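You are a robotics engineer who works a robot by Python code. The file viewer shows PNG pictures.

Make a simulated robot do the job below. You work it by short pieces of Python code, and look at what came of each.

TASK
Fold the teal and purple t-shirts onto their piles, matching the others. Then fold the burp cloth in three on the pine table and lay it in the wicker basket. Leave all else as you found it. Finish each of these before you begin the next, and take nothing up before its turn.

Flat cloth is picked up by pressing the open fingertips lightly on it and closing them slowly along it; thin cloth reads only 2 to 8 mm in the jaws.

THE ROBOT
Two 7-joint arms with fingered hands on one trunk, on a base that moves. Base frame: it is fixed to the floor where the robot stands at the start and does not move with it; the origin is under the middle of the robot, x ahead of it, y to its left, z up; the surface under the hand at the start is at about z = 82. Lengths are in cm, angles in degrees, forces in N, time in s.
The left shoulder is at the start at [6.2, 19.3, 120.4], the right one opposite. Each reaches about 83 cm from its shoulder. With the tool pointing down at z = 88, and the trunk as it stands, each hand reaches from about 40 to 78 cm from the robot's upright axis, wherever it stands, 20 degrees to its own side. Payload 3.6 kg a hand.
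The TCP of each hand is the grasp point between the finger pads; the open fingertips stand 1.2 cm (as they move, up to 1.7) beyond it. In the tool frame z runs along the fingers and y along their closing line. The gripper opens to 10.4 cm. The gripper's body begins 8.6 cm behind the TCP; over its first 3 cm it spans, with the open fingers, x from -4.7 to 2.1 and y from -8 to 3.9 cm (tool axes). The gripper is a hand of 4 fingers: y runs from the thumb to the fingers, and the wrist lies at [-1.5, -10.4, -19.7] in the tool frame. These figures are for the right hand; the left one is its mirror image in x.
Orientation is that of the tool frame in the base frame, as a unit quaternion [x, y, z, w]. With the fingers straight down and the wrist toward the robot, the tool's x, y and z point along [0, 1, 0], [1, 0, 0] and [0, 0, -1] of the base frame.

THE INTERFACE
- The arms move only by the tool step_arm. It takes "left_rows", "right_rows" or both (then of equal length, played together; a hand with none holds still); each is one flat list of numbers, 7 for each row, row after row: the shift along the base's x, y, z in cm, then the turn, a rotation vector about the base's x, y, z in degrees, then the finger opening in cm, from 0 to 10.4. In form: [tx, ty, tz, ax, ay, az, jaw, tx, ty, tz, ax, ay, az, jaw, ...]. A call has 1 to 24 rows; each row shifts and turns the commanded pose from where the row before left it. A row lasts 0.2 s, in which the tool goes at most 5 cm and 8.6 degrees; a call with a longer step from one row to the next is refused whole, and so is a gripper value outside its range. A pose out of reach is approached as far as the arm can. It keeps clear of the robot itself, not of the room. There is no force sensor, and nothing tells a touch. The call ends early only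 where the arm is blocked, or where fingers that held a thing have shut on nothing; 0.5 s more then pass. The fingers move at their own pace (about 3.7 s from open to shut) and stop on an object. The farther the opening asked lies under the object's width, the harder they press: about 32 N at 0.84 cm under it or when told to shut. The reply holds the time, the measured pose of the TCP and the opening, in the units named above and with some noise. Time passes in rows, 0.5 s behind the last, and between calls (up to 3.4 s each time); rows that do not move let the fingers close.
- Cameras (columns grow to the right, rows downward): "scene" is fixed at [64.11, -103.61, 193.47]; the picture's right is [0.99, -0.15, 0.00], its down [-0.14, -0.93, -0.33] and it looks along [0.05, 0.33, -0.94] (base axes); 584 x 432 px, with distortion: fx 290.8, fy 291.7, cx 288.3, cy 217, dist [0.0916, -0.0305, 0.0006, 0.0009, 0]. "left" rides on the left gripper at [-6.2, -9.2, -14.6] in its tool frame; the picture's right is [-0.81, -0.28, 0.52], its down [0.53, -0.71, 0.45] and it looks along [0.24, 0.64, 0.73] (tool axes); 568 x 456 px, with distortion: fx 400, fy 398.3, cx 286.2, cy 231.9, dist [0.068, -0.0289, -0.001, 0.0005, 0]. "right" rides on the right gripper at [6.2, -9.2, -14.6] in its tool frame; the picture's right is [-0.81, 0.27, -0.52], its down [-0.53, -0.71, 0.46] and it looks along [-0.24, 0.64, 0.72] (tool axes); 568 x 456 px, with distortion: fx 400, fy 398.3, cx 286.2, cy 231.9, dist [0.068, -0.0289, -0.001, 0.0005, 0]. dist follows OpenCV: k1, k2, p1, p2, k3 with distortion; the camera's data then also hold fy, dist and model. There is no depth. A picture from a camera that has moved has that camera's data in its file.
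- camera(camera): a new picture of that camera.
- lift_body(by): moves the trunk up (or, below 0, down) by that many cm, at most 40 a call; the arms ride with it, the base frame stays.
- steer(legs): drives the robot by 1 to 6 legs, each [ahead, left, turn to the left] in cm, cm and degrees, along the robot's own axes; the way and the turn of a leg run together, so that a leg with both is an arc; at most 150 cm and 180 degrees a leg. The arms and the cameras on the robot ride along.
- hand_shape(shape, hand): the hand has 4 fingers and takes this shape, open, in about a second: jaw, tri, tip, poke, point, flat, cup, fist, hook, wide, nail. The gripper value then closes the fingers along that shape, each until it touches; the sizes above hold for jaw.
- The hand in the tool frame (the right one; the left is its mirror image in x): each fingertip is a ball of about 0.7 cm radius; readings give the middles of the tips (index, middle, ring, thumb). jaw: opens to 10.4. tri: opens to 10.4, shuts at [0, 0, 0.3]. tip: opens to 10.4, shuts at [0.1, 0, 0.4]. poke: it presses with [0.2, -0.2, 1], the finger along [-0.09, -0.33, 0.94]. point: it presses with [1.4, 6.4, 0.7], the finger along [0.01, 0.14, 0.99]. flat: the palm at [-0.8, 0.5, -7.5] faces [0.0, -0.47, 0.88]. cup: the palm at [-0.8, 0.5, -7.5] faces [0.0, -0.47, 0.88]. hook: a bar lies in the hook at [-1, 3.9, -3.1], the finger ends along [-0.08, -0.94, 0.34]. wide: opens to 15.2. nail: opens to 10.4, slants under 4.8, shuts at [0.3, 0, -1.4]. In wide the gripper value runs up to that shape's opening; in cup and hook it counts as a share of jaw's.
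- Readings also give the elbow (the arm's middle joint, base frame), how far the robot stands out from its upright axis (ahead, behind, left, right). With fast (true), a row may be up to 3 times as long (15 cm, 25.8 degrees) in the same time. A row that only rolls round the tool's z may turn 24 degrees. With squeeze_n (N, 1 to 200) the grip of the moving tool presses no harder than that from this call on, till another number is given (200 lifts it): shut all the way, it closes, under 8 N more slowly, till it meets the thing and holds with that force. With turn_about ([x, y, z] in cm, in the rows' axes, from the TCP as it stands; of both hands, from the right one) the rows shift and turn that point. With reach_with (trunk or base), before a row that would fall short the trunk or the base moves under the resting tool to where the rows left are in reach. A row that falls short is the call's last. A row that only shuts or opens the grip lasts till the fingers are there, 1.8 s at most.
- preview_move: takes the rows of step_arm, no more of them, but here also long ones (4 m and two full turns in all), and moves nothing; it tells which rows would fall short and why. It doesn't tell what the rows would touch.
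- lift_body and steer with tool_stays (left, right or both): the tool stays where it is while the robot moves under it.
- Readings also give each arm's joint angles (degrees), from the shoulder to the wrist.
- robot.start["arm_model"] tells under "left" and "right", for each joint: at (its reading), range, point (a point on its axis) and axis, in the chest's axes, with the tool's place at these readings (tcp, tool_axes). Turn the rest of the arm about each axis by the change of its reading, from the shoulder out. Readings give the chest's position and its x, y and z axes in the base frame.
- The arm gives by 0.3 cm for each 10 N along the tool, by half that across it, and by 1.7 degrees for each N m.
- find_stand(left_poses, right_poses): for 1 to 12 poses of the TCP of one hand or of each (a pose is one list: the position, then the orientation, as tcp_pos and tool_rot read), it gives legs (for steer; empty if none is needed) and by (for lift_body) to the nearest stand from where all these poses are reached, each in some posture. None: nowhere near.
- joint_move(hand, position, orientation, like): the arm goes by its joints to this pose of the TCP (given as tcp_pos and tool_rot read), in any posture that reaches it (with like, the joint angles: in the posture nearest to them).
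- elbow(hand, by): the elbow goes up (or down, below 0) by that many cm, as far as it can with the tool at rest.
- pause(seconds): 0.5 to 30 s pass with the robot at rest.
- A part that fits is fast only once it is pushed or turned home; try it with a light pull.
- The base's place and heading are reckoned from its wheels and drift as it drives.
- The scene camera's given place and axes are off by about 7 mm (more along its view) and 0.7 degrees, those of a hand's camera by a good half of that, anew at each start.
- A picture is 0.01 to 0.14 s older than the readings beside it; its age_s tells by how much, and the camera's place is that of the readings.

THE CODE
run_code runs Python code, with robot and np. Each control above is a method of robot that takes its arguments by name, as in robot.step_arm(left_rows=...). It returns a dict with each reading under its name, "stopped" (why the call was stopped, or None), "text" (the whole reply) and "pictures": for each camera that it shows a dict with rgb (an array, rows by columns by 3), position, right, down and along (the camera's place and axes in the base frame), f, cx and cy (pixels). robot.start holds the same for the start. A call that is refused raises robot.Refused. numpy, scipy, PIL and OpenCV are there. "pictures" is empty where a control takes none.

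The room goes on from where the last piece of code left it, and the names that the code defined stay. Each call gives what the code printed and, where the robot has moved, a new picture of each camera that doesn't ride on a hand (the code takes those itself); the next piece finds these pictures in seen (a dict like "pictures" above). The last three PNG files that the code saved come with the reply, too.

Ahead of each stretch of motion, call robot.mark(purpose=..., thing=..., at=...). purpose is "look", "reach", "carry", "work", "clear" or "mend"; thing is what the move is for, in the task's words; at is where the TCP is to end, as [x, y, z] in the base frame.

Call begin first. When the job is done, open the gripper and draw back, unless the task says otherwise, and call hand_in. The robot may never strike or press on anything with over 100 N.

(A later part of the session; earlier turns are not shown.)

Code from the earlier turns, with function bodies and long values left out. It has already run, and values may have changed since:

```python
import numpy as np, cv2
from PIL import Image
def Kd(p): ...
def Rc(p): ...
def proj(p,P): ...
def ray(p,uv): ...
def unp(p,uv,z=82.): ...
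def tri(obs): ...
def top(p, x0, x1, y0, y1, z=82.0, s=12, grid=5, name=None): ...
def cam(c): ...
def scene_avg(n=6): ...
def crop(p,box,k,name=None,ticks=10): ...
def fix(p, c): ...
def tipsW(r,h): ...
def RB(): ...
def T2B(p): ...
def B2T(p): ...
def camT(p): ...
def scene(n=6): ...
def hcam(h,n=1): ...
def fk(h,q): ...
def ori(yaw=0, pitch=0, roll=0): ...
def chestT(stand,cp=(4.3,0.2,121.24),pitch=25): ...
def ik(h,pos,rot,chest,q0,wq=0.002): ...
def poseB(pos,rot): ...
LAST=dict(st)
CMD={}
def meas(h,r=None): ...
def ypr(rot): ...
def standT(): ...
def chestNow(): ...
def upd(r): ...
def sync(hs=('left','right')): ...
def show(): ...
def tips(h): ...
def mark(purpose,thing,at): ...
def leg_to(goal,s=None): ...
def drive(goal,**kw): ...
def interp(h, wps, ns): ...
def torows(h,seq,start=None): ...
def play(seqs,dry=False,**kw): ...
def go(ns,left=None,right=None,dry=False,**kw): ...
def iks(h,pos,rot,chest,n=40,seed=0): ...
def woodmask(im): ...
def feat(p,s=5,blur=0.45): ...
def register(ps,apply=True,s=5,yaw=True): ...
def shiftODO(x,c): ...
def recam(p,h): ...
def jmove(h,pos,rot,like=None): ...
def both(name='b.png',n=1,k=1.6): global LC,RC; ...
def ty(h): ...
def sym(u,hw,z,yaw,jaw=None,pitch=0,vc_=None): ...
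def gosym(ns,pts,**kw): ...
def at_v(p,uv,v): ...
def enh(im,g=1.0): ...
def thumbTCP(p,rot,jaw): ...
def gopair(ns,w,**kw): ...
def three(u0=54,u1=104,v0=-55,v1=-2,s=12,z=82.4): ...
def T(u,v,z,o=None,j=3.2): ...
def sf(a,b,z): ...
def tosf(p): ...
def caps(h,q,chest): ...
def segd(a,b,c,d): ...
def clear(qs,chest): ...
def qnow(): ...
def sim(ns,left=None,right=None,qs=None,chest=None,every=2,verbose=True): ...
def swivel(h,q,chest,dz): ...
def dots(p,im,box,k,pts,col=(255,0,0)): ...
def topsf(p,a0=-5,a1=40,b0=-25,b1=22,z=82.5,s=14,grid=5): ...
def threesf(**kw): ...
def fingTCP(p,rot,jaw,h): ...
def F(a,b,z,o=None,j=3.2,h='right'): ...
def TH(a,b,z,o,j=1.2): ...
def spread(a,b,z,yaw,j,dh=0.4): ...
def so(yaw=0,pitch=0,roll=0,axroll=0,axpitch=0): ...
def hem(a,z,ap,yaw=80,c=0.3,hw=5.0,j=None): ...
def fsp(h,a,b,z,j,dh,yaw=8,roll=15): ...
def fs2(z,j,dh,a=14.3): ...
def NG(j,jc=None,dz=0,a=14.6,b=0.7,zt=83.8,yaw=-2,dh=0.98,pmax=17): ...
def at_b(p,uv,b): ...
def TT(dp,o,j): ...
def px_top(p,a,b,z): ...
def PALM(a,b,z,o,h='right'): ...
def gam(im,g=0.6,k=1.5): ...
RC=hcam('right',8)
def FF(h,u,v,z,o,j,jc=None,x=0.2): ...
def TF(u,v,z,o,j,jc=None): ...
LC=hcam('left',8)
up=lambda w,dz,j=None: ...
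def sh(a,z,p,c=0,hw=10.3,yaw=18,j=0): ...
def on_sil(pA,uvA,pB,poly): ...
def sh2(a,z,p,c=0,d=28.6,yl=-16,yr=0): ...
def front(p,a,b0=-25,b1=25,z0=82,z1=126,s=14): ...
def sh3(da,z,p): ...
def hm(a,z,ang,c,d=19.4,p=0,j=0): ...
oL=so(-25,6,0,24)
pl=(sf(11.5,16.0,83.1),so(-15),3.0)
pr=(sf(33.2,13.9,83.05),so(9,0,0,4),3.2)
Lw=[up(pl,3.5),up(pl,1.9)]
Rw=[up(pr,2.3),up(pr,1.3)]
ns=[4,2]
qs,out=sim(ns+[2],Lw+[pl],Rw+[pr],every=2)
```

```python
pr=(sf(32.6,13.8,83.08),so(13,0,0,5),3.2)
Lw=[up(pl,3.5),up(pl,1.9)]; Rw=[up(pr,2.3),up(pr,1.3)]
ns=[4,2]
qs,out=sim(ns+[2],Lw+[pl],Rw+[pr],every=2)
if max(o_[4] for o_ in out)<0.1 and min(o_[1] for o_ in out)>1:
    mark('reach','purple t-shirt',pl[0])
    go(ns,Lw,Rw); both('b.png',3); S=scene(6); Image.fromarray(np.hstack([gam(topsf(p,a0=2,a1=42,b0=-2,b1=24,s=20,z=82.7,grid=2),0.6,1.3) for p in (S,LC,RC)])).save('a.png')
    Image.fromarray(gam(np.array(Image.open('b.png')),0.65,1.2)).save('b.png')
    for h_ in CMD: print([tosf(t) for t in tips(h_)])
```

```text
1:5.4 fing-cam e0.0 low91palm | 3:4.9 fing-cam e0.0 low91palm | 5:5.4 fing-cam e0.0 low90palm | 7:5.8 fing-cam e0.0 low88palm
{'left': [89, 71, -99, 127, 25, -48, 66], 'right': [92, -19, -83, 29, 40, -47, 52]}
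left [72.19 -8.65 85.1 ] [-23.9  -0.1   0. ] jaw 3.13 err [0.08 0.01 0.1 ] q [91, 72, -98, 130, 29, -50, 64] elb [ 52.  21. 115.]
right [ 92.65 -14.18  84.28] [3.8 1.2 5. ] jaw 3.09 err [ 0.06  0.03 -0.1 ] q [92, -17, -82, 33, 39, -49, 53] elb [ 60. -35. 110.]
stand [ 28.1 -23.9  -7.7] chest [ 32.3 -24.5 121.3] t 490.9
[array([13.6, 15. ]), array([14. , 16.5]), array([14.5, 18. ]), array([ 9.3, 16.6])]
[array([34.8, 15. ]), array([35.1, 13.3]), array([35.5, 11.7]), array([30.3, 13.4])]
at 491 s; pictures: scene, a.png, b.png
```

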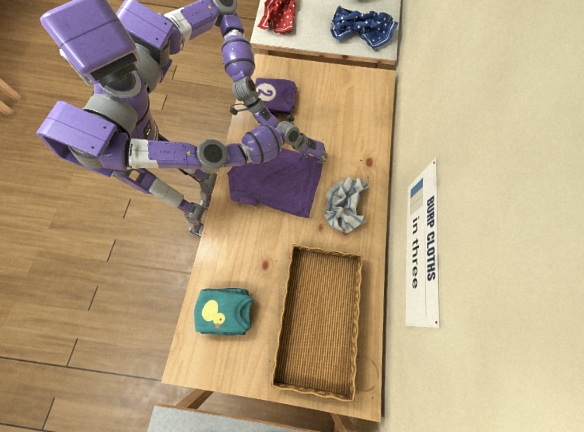

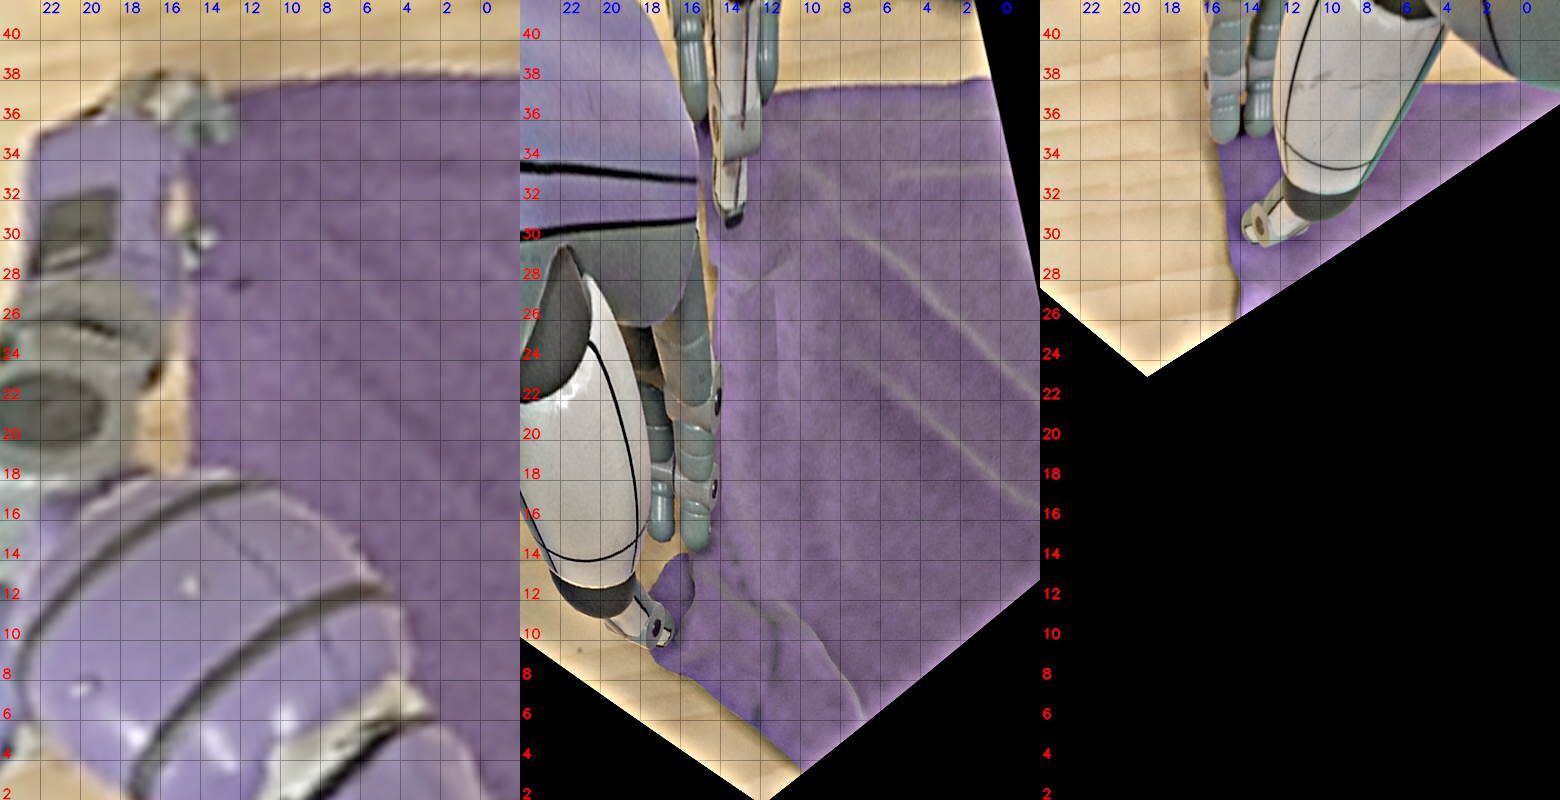

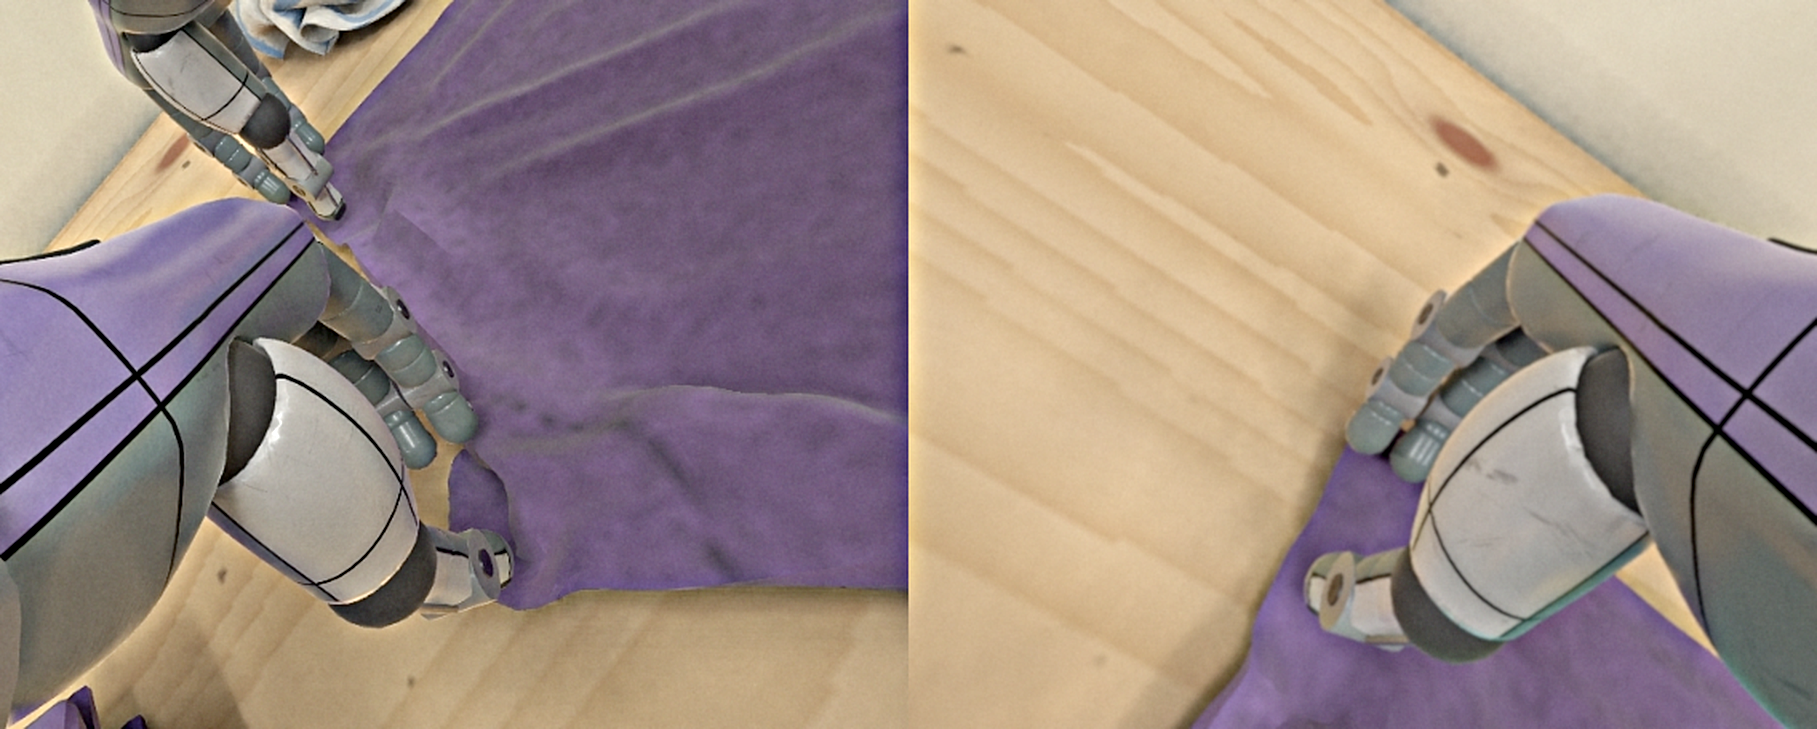

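```python
pl=(sf(11.3,16.1,83.15),so(-15),3.0); pr=(sf(32.6,13.95,83.08),so(11,0,0,5),3.2)
go([3,8,3],left=[pl,(pl[0]+[0,0,.05],None,0),(None,)],right=[pr,(pr[0]+[0,0,.05],None,0),(None,)],squeeze_n=20)
print(LAST['left_fingertips'],LAST['right_fingertips'])
Lw=[(sf(10.2,15.0,86.8),so(-14,8,0,3),0)]; Rw=[(sf(32.7,13.2,85.2),so(8,0,0,16),0)]
mark('work','purple t-shirt',sf(10,4,85.4))
go([4],Lw,Rw); both('b.png',3); Image.fromarray(gam(np.array(Image.open('b.png')),0.65,1.2)).save('b.png')
print(LAST['left_fingertips'],LAST['right_fingertips'])
```

```text
left [72.02 -8.61 83.5 ] [-24.    0.2   0.2] jaw 0.68 err [ 0.1  -0.09  0.3 ] q [91, 71, -101, 128, 25, -48, 67] elb [ 52.  21. 115.]
right [ 92.69 -14.07  83.27] [2.2 1.  5. ] jaw 0.55 err [ 0.09 -0.01  0.14] q [92, -20, -82, 27, 39, -48, 53] elb [ 59. -34. 110.]
stand [ 28.1 -23.9  -7.7] chest [ 32.2 -24.5 121.2] t 494.7
[[-0.54, 1.22, 0.45], [1.11, 1.0, 0.38], [2.78, 0.7, 0.01], [-0.07, -0.26, 0.0]] [[0.7, 0.68, 0.28], [-1.01, 0.77, 0.3], [-2.78, 0.49, 0.0], [0.05, -0.03, -0.13]]
left [70.65 -9.41 86.9 ] [-23.4   7.2   2.9] jaw 0.45 err [-0.01  0.03  0.1 ] q [89, 74, -99, 138, 13, -55, 74] elb [ 50.  22. 115.]
right [ 92.6  -14.82  85.16] [-1.1  1.9 15.9] jaw 0.23 err [ 0.02 -0.01 -0.04] q [92, -8, -84, 48, 40, -47, 67] elb [ 60. -41. 109.]
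stand [ 28.1 -23.9  -7.7] chest [ 32.3 -24.5 121.2] t 496.9
[[-0.37, 1.23, 0.4], [1.05, 0.82, 0.47], [2.73, 0.52, 0.02], [-0.14, -0.17, 0.09]] [[0.84, 0.55, 0.3], [-1.01, 0.77, 0.3], [-2.68, 0.28, 0.0], [0.0, 0.22, -0.05]]
at 497 s; pictures: scene, b.png
```

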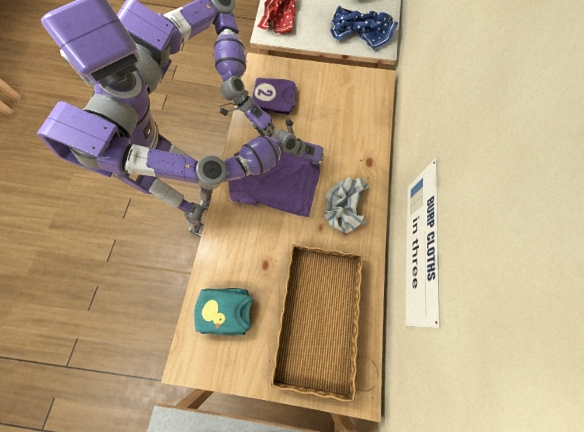

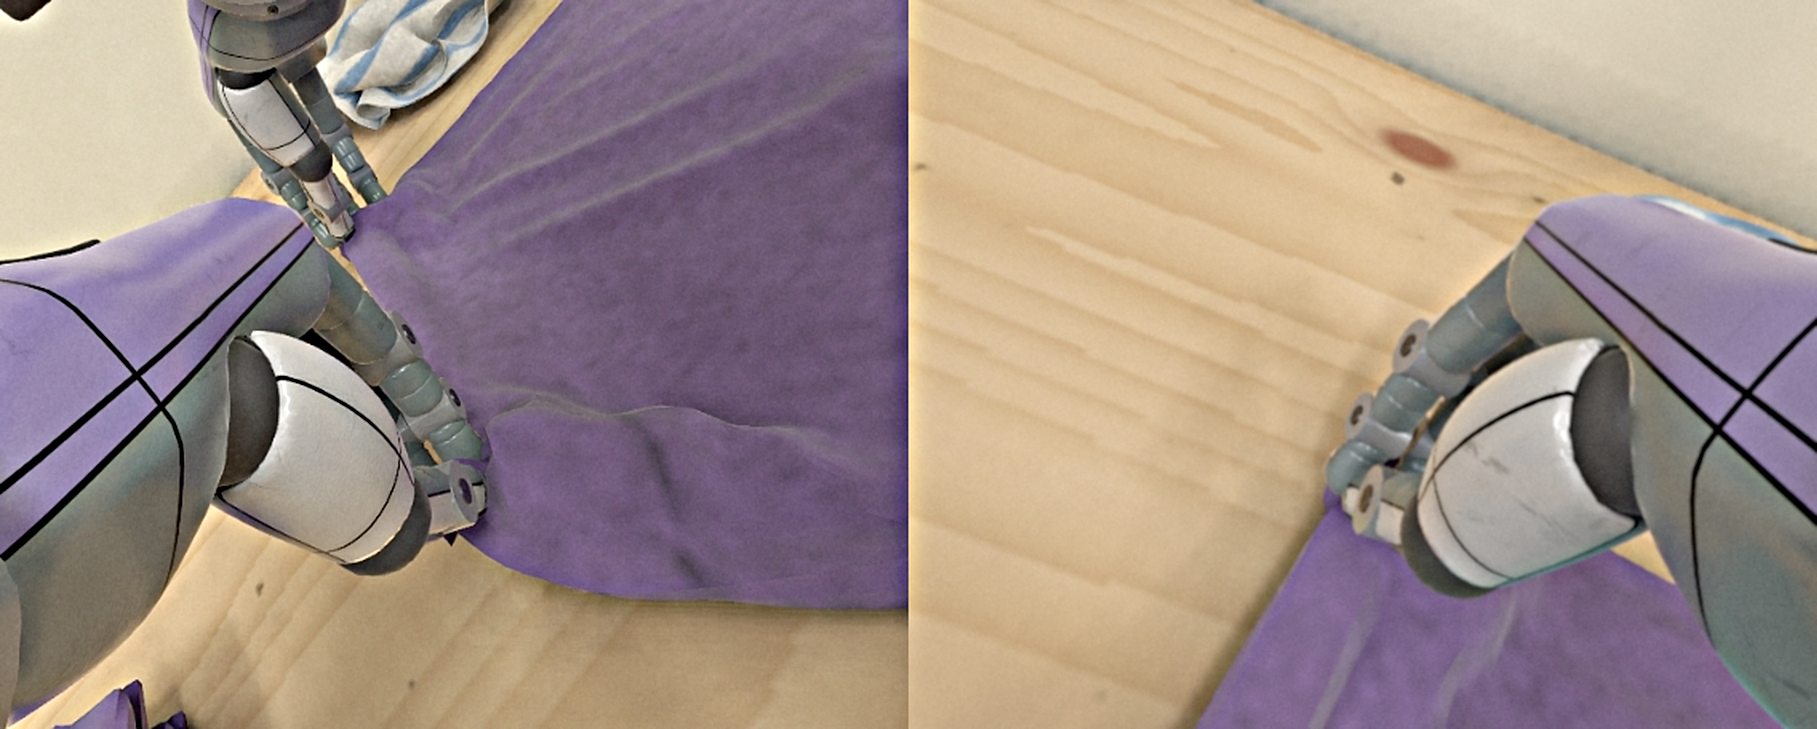

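```python
Lw=[(sf(10.5,10.5,88.5),so(-10,20,0,10),0),(sf(10.5,5.3,86.3),so(-3,28,0,18),0)]
Rw=[(sf(32.7,10.4,86.4),so(4,0,0,35),0),(sf(32.7,6.6,85.7),so(1,0,0,52),0)]
qs,out=sim([5,5],Lw,Rw,every=2)
print([round(ik('left',*s_[:2],chestNow(),qnow()['left'])[0][3]) for s_ in interp('left',Lw,[5,5])])
if max(o_[4] for o_ in out)<0.2 and min(o_[1] for o_ in out)>1:
    go([5,5],Lw,Rw); both('b.png',3); Image.fromarray(gam(np.array(Image.open('b.png')),0.65,1.2)).save('b.png')
    S=scene(6); Image.fromarray(np.hstack([gam(topsf(p,a0=-2,a1=42,b0=-18,b1=20,s=16,z=83.2,grid=2),0.6,1.3) for p in (S,LC,RC)])).save('a.png')
```

```text
1:7.7 fing-cam e0.0 low90palm | 3:8.4 fing-cam e0.0 low90palm | 5:9.1 fing-cam e0.0 low89palm | 7:9.9 fing-cam e0.0 low88palm | 9:10.8 fing-cam e0.0 low86palm
{'left': [75, 41, -104, 135, -24, -101, 80], 'right': [79, 16, -75, 67, 46, -20, 77]}
[140, 141, 142, 143, 143, 143, 142, 140, 138, 135]
left [ 69.45 -19.01  86.4 ] [-20.9  25.5  19.8] jaw 0.45 err [0.05 0.05 0.1 ] q [75, 41, -104, 135, -24, -101, 80] elb [ 58.  10. 104.]
right [ 91.54 -21.33  85.61] [-8.1  0.6 52. ] jaw 0.2 err [ 0.01 -0.   -0.09] q [80, 16, -76, 66, 48, -19, 75] elb [ 56. -53. 103.]
stand [ 28.1 -23.9  -7.7] chest [ 32.3 -24.5 121.2] t 499.9
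at 500 s; pictures: scene, b.png, a.png
```

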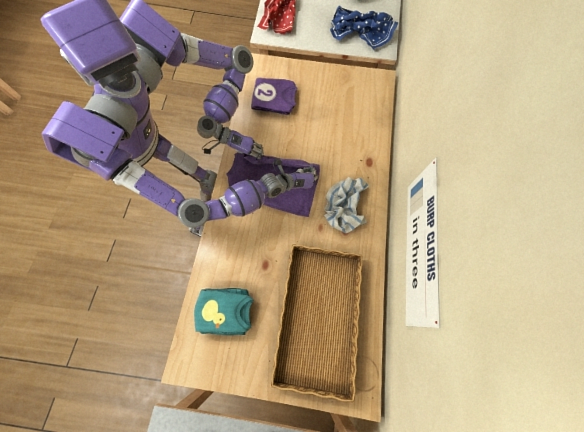

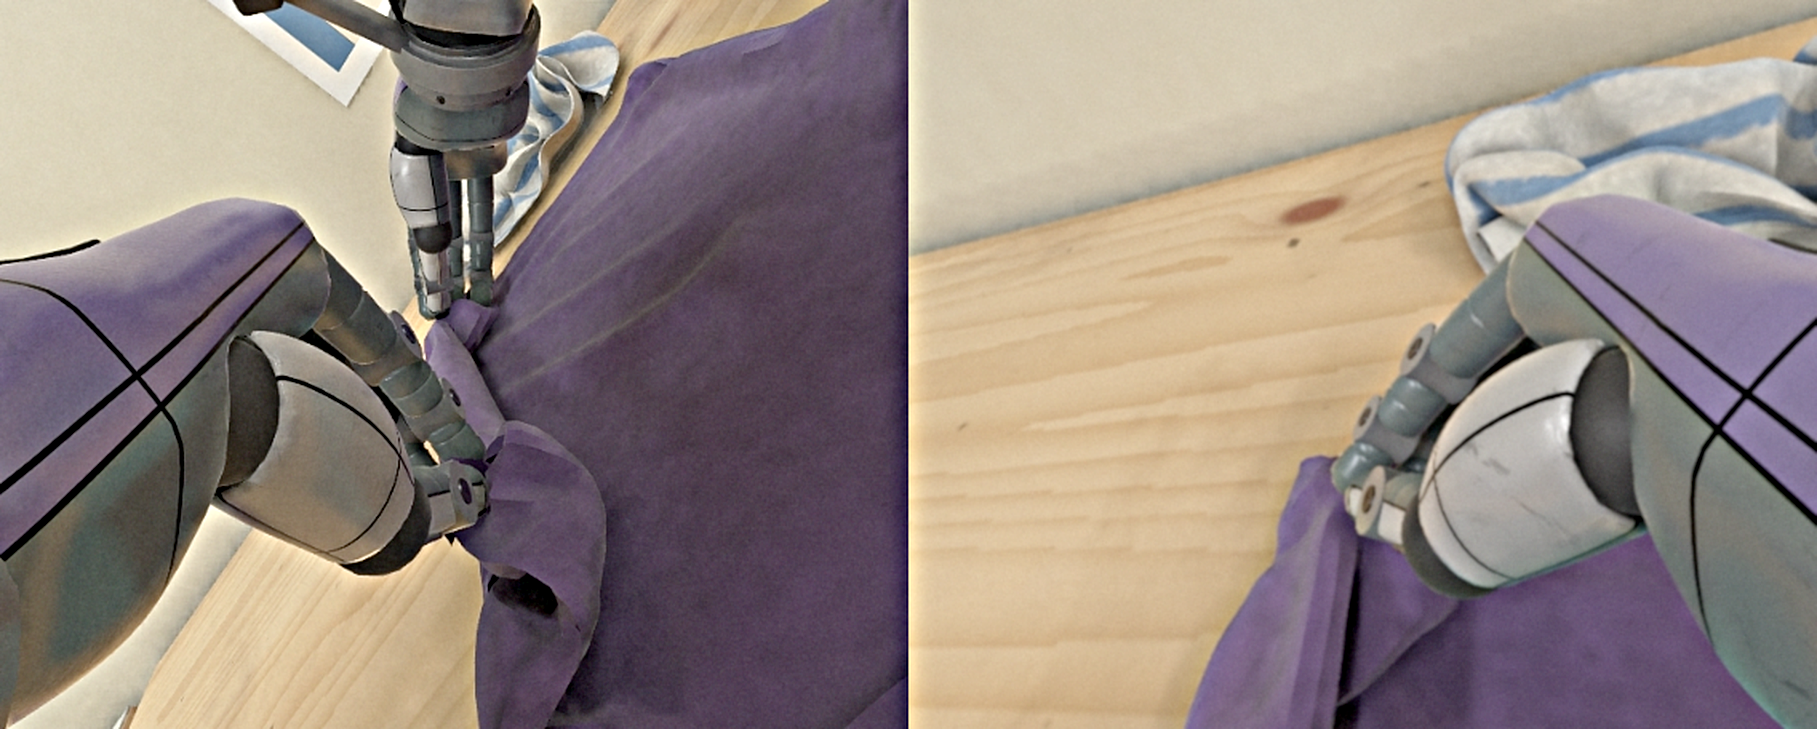

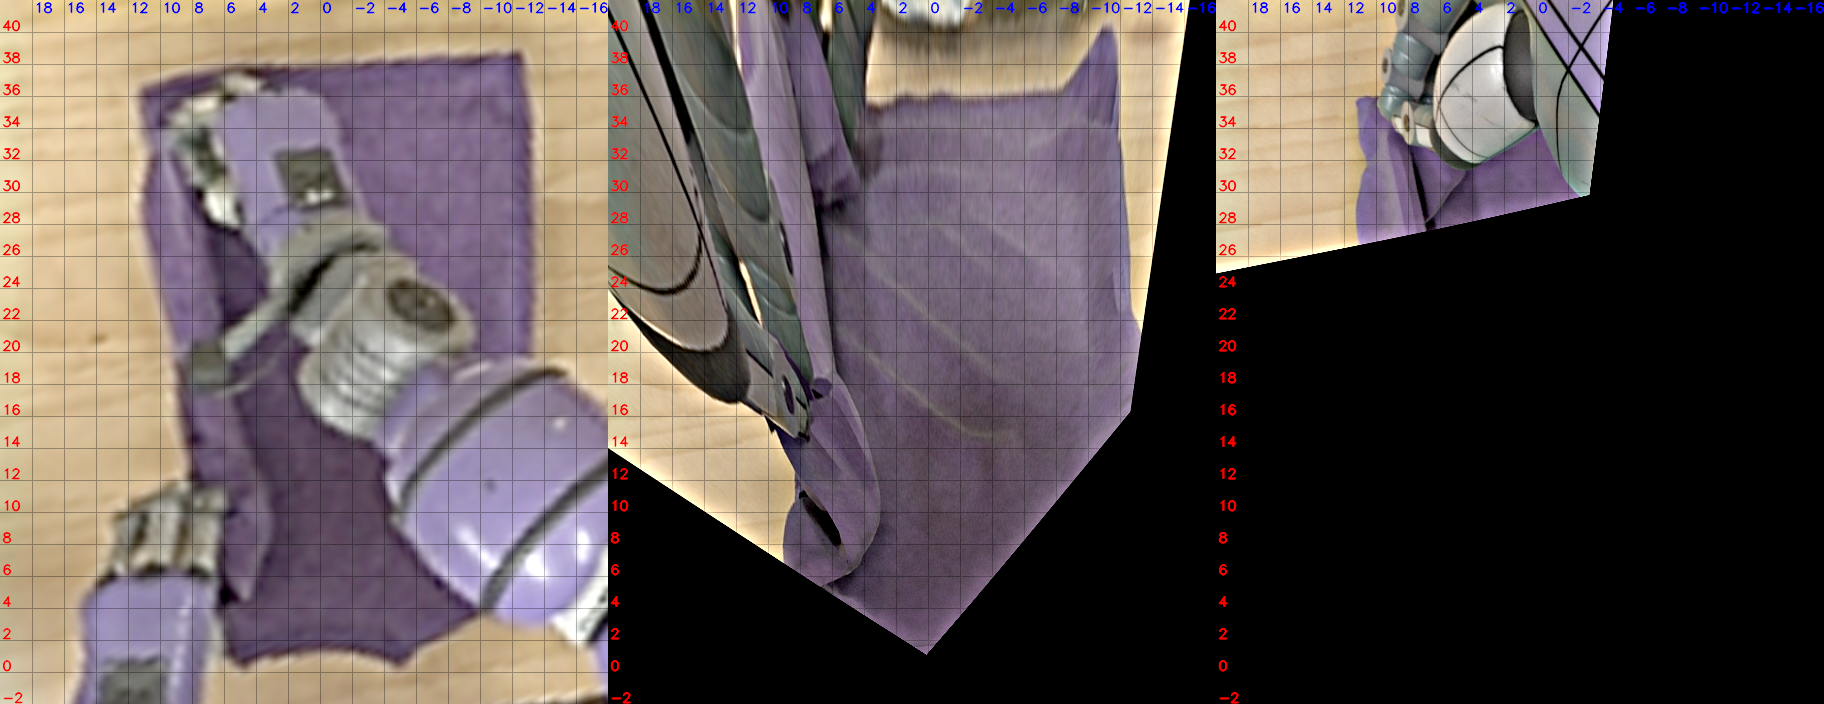

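```python
Lw=[(sf(10.7,2.8,85.9),so(-3,28,0,20),0)]
Rw=[(sf(32.9,3.0,85.6),so(1,0,0,57),0)]
qs,out=sim([5],Lw,Rw,every=2)
if max(o_[4] for o_ in out)<0.2 and min(o_[1] for o_ in out)>1:
    go([5],Lw,Rw); both('b.png',3); Image.fromarray(gam(np.array(Image.open('b.png')),0.65,1.2)).save('b.png')
    S=scene(6); Image.fromarray(np.hstack([gam(topsf(p,a0=-2,a1=42,b0=-18,b1=20,s=16,z=83.2,grid=2),0.6,1.3) for p in (S,LC,RC)])).save('a.png')
```

```text
0:10.9 fing-cam e0.0 low86palm | 2:11.2 fing-cam e0.0 low86palm | 4:11.5 fing-cam e0.0 low86palm
{'left': [75, 35, -104, 132, -23, -104, 78], 'right': [82, 22, -83, 67, 59, -9, 73]}
left [ 69.28 -21.53  85.97] [-21.9  25.3  22.2] jaw 0.45 err [0.08 0.03 0.07] q [75, 35, -104, 131, -23, -105, 78] elb [ 59.   7. 102.]
right [ 91.17 -24.92  85.54] [-8.3  1.  57. ] jaw 0.18 err [ 0.02 -0.01 -0.06] q [82, 22, -84, 67, 62, -8, 69] elb [ 56. -56. 104.]
stand [ 28.1 -23.9  -7.7] chest [ 32.3 -24.5 121.3] t 501.5
at 501 s; pictures: scene, b.png, a.png
```

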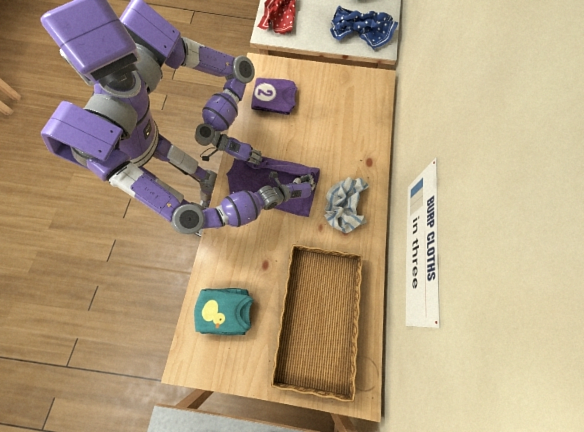

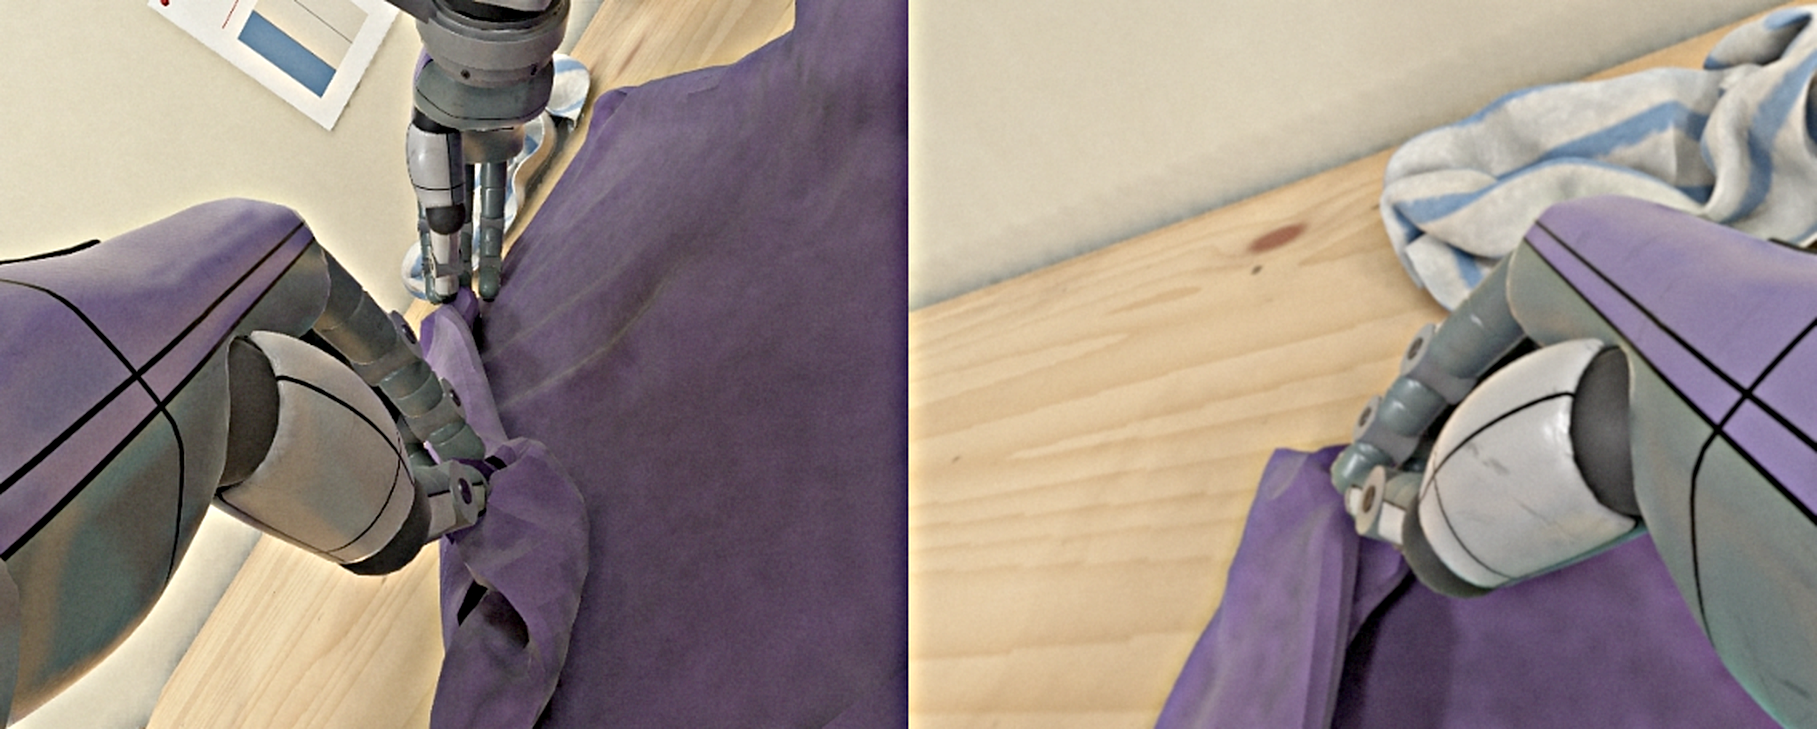

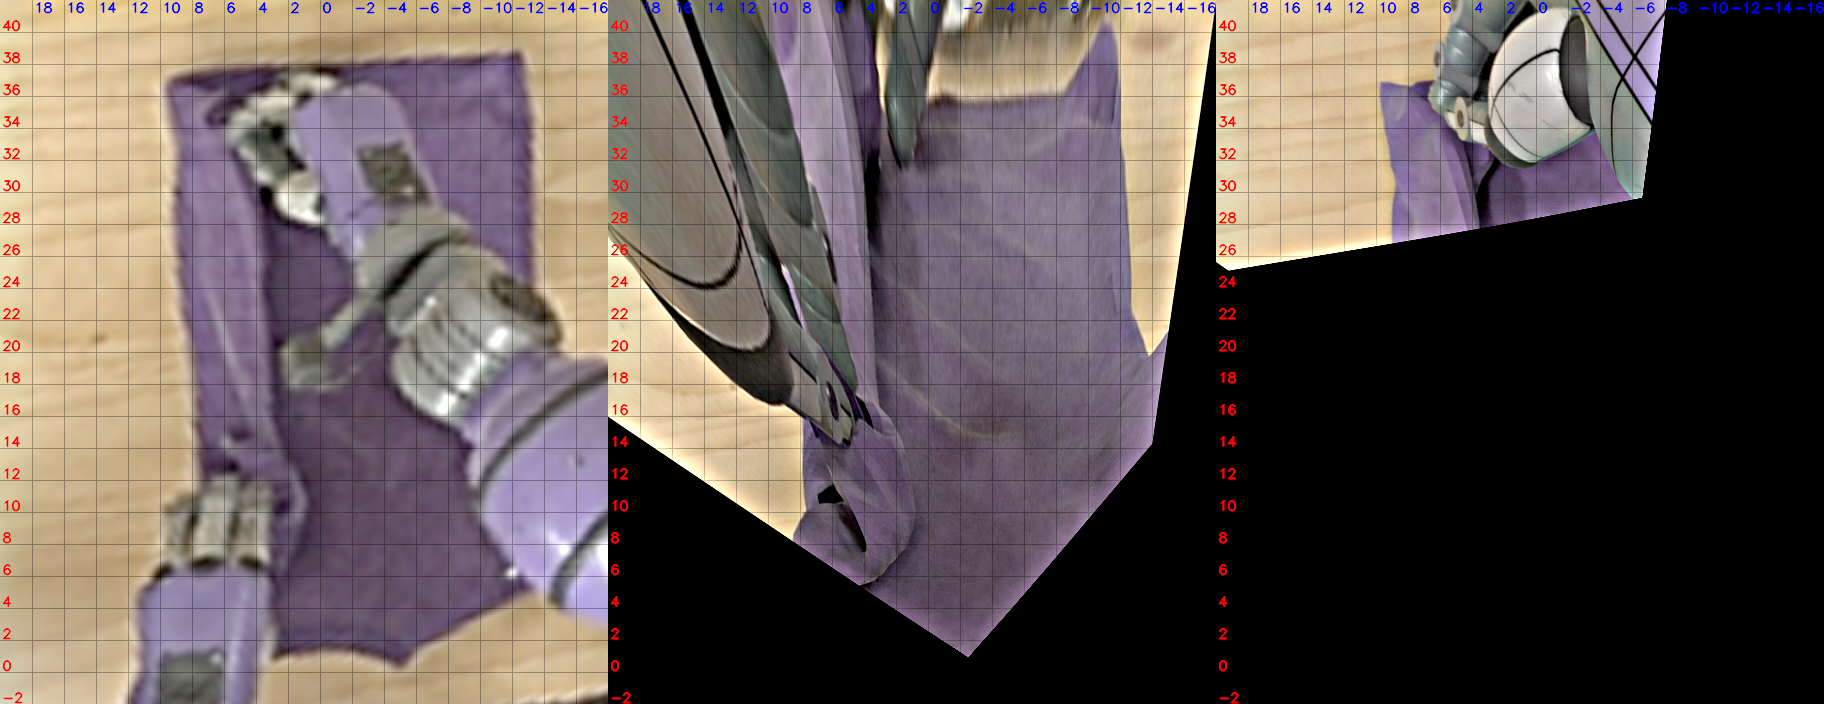

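```python
Rw=[(sf(32.9,2.7,85.5),None,0.3),(sf(32.9,2.5,85.5),None,3.0),(sf(32.6,-0.5,88),so(1,0,0,48),3.2),(sf(24,-13,92),so(20,0,0,15),3.2),(sf(10,-18,90),so(45),3.4)]
Lw=[(sf(10.7,2.6,85.2),None,0.4),(sf(10.7,2.5,85.2),None,2.8),(sf(10.7,2.6,89),so(-10,22,0,12),3.0),(sf(11,6,92),so(-35,10,0,3),3.0),(sf(11,8,91),so(-55,2,0,0),3.0)]
ns=[2,5,3,6,5]
qs,out=sim(ns,Lw,Rw,every=2)
if max(o_[4] for o_ in out)<0.3 and min(o_[1] for o_ in out)>1:
    mark('clear','purple t-shirt',Rw[-1][0])
    go(ns,Lw,Rw); both('b.png',3); Image.fromarray(gam(np.array(Image.open('b.png')),0.65,1.2)).save('b.png')
    S=scene(6); Image.fromarray(np.hstack([gam(topsf(p,a0=-2,a1=42,b0=-20,b1=18,s=16,z=83.0,grid=2),0.6,1.3) for p in (S,LC,RC)])).save('a.png')
```

```text
0:11.7 fing-cam e0.0 low86palm | 2:11.8 fing-cam e0.0 low86palm | 4:11.8 fing-cam e0.0 low86palm | 6:11.8 fing-cam e0.0 low86palm | 8:11.7 fing-cam e0.0 low88palm | 10:12.0 fing-cam e0.0 low91palm | 12:13.1 fing-cam e0.0 low94palm | 14:15.3 fing-cam e0.0 low96palm | 16:17.5 fing-thumb e0.0 low97palm | 18:17.9 fing-fing e0.0 low97palm | 20:18.1 fing-fing e0.0 low96palm
{'left': [104, 67, -99, 128, 68, -39, 10], 'right': [99, 66, -97, 134, 49, -48, 36]}
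left [ 70.42 -16.5   91.07] [-64.    1.9   0.3] jaw 3.07 err [ 0.09 -0.02  0.07] q [105, 66, -100, 128, 68, -39, 11] elb [ 55.  20. 117.]
right [ 65.22 -42.01  89.94] [35.8 -0.1  0.3] jaw 3.41 err [ 0.03 -0.03 -0.06] q [98, 66, -95, 134, 50, -48, 36] elb [ 42. -73. 116.]
stand [ 28.1 -23.9  -7.7] chest [ 32.3 -24.5 121.3] t 507.3
at 507 s; pictures: scene, b.png, a.png
```

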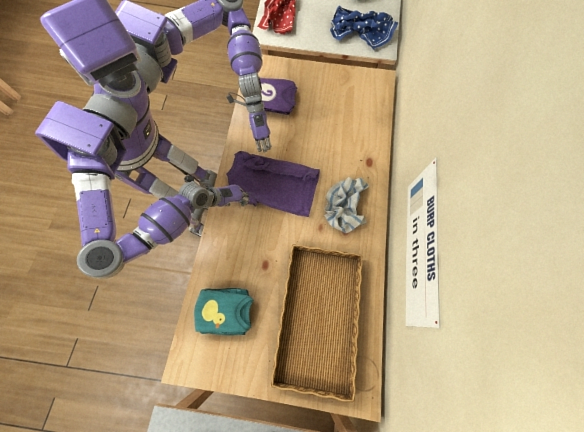

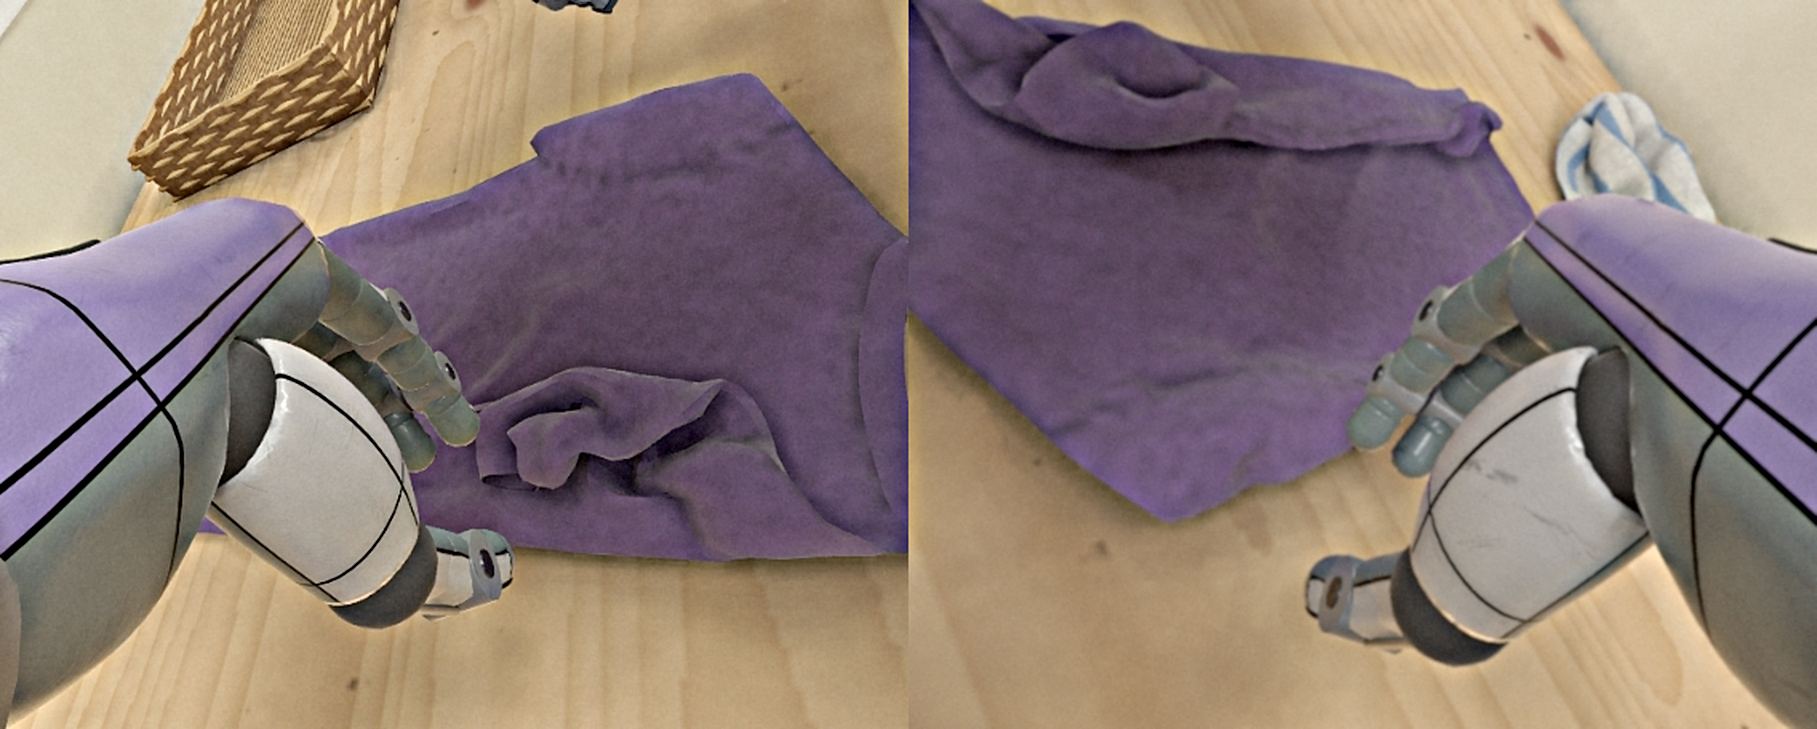

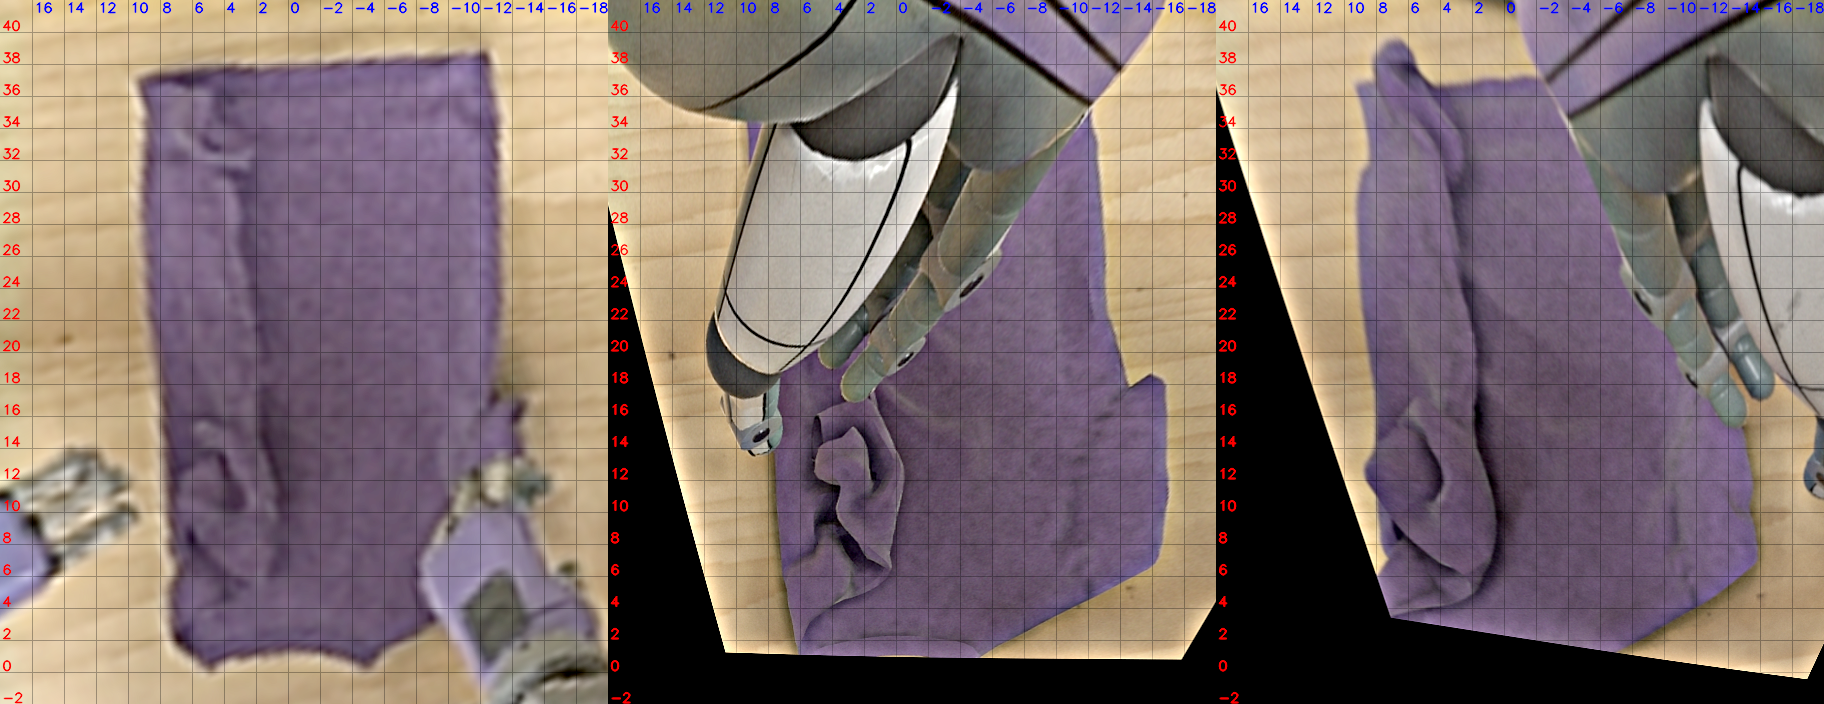

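```python
Lw=[spread(10.2,6.9,86.5,-85,0.4,0.5),spread(10.2,6.7,83.15,-85,0.4,0.5)]+[spread(10.2,6.7,83.15,-85,j,dh) for j,dh in((2,.5),(4,.5),(6,.45),(9,.45))]
ns=[5,4,3,4,4,6]
qs,out=sim(ns,left=Lw,every=4)
if min(o[1] for o in out)>0.8 and max(o[4] for o in out)<.3:
    mark('work','purple t-shirt',Lw[-1][0])
    go(ns,left=Lw); both('b.png',3); Image.fromarray(gam(np.array(Image.open('b.png')),0.65,1.2)).save('b.png')
    S=scene(6); Image.fromarray(np.hstack([gam(topsf(p,a0=-2,a1=42,b0=-20,b1=18,s=16,z=83.0,grid=2),0.6,1.3) for p in (S,LC,RC)])).save('a.png')
```

```text
1:17.5 fing-fing e0.0 low95palm | 5:16.7 fing-fing e0.0 low91palm | 9:16.6 fing-fing e0.0 low89palm | 13:14.8 fing-fing e0.0 low89palm | 17:13.5 fing-fing e0.0 low89palm | 21:12.3 fing-fing e0.0 low89palm | 25:11.2 fing-fing e0.0 low89palm
{'left': [91, 50, -94, 110, 91, -40, -36], 'right': [98, 66, -95, 134, 50, -48, 36]}
left [ 69.08 -22.67  83.78] [-93.8   2.5   0.3] jaw 8.97 err [0.12 0.07 0.08] q [103, 49, -108, 110, 95, -32, -36] elb [ 61.  13. 115.]
right [ 65.24 -41.99  89.95] [35.8 -0.2  0.3] jaw 3.41 err [ 0.05 -0.   -0.05] q [98, 66, -95, 134, 50, -48, 36] elb [ 42. -73. 116.]
stand [ 28.1 -23.9  -7.7] chest [ 32.3 -24.5 121.2] t 513.4
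at 514 s; pictures: scene, b.png, a.png
```

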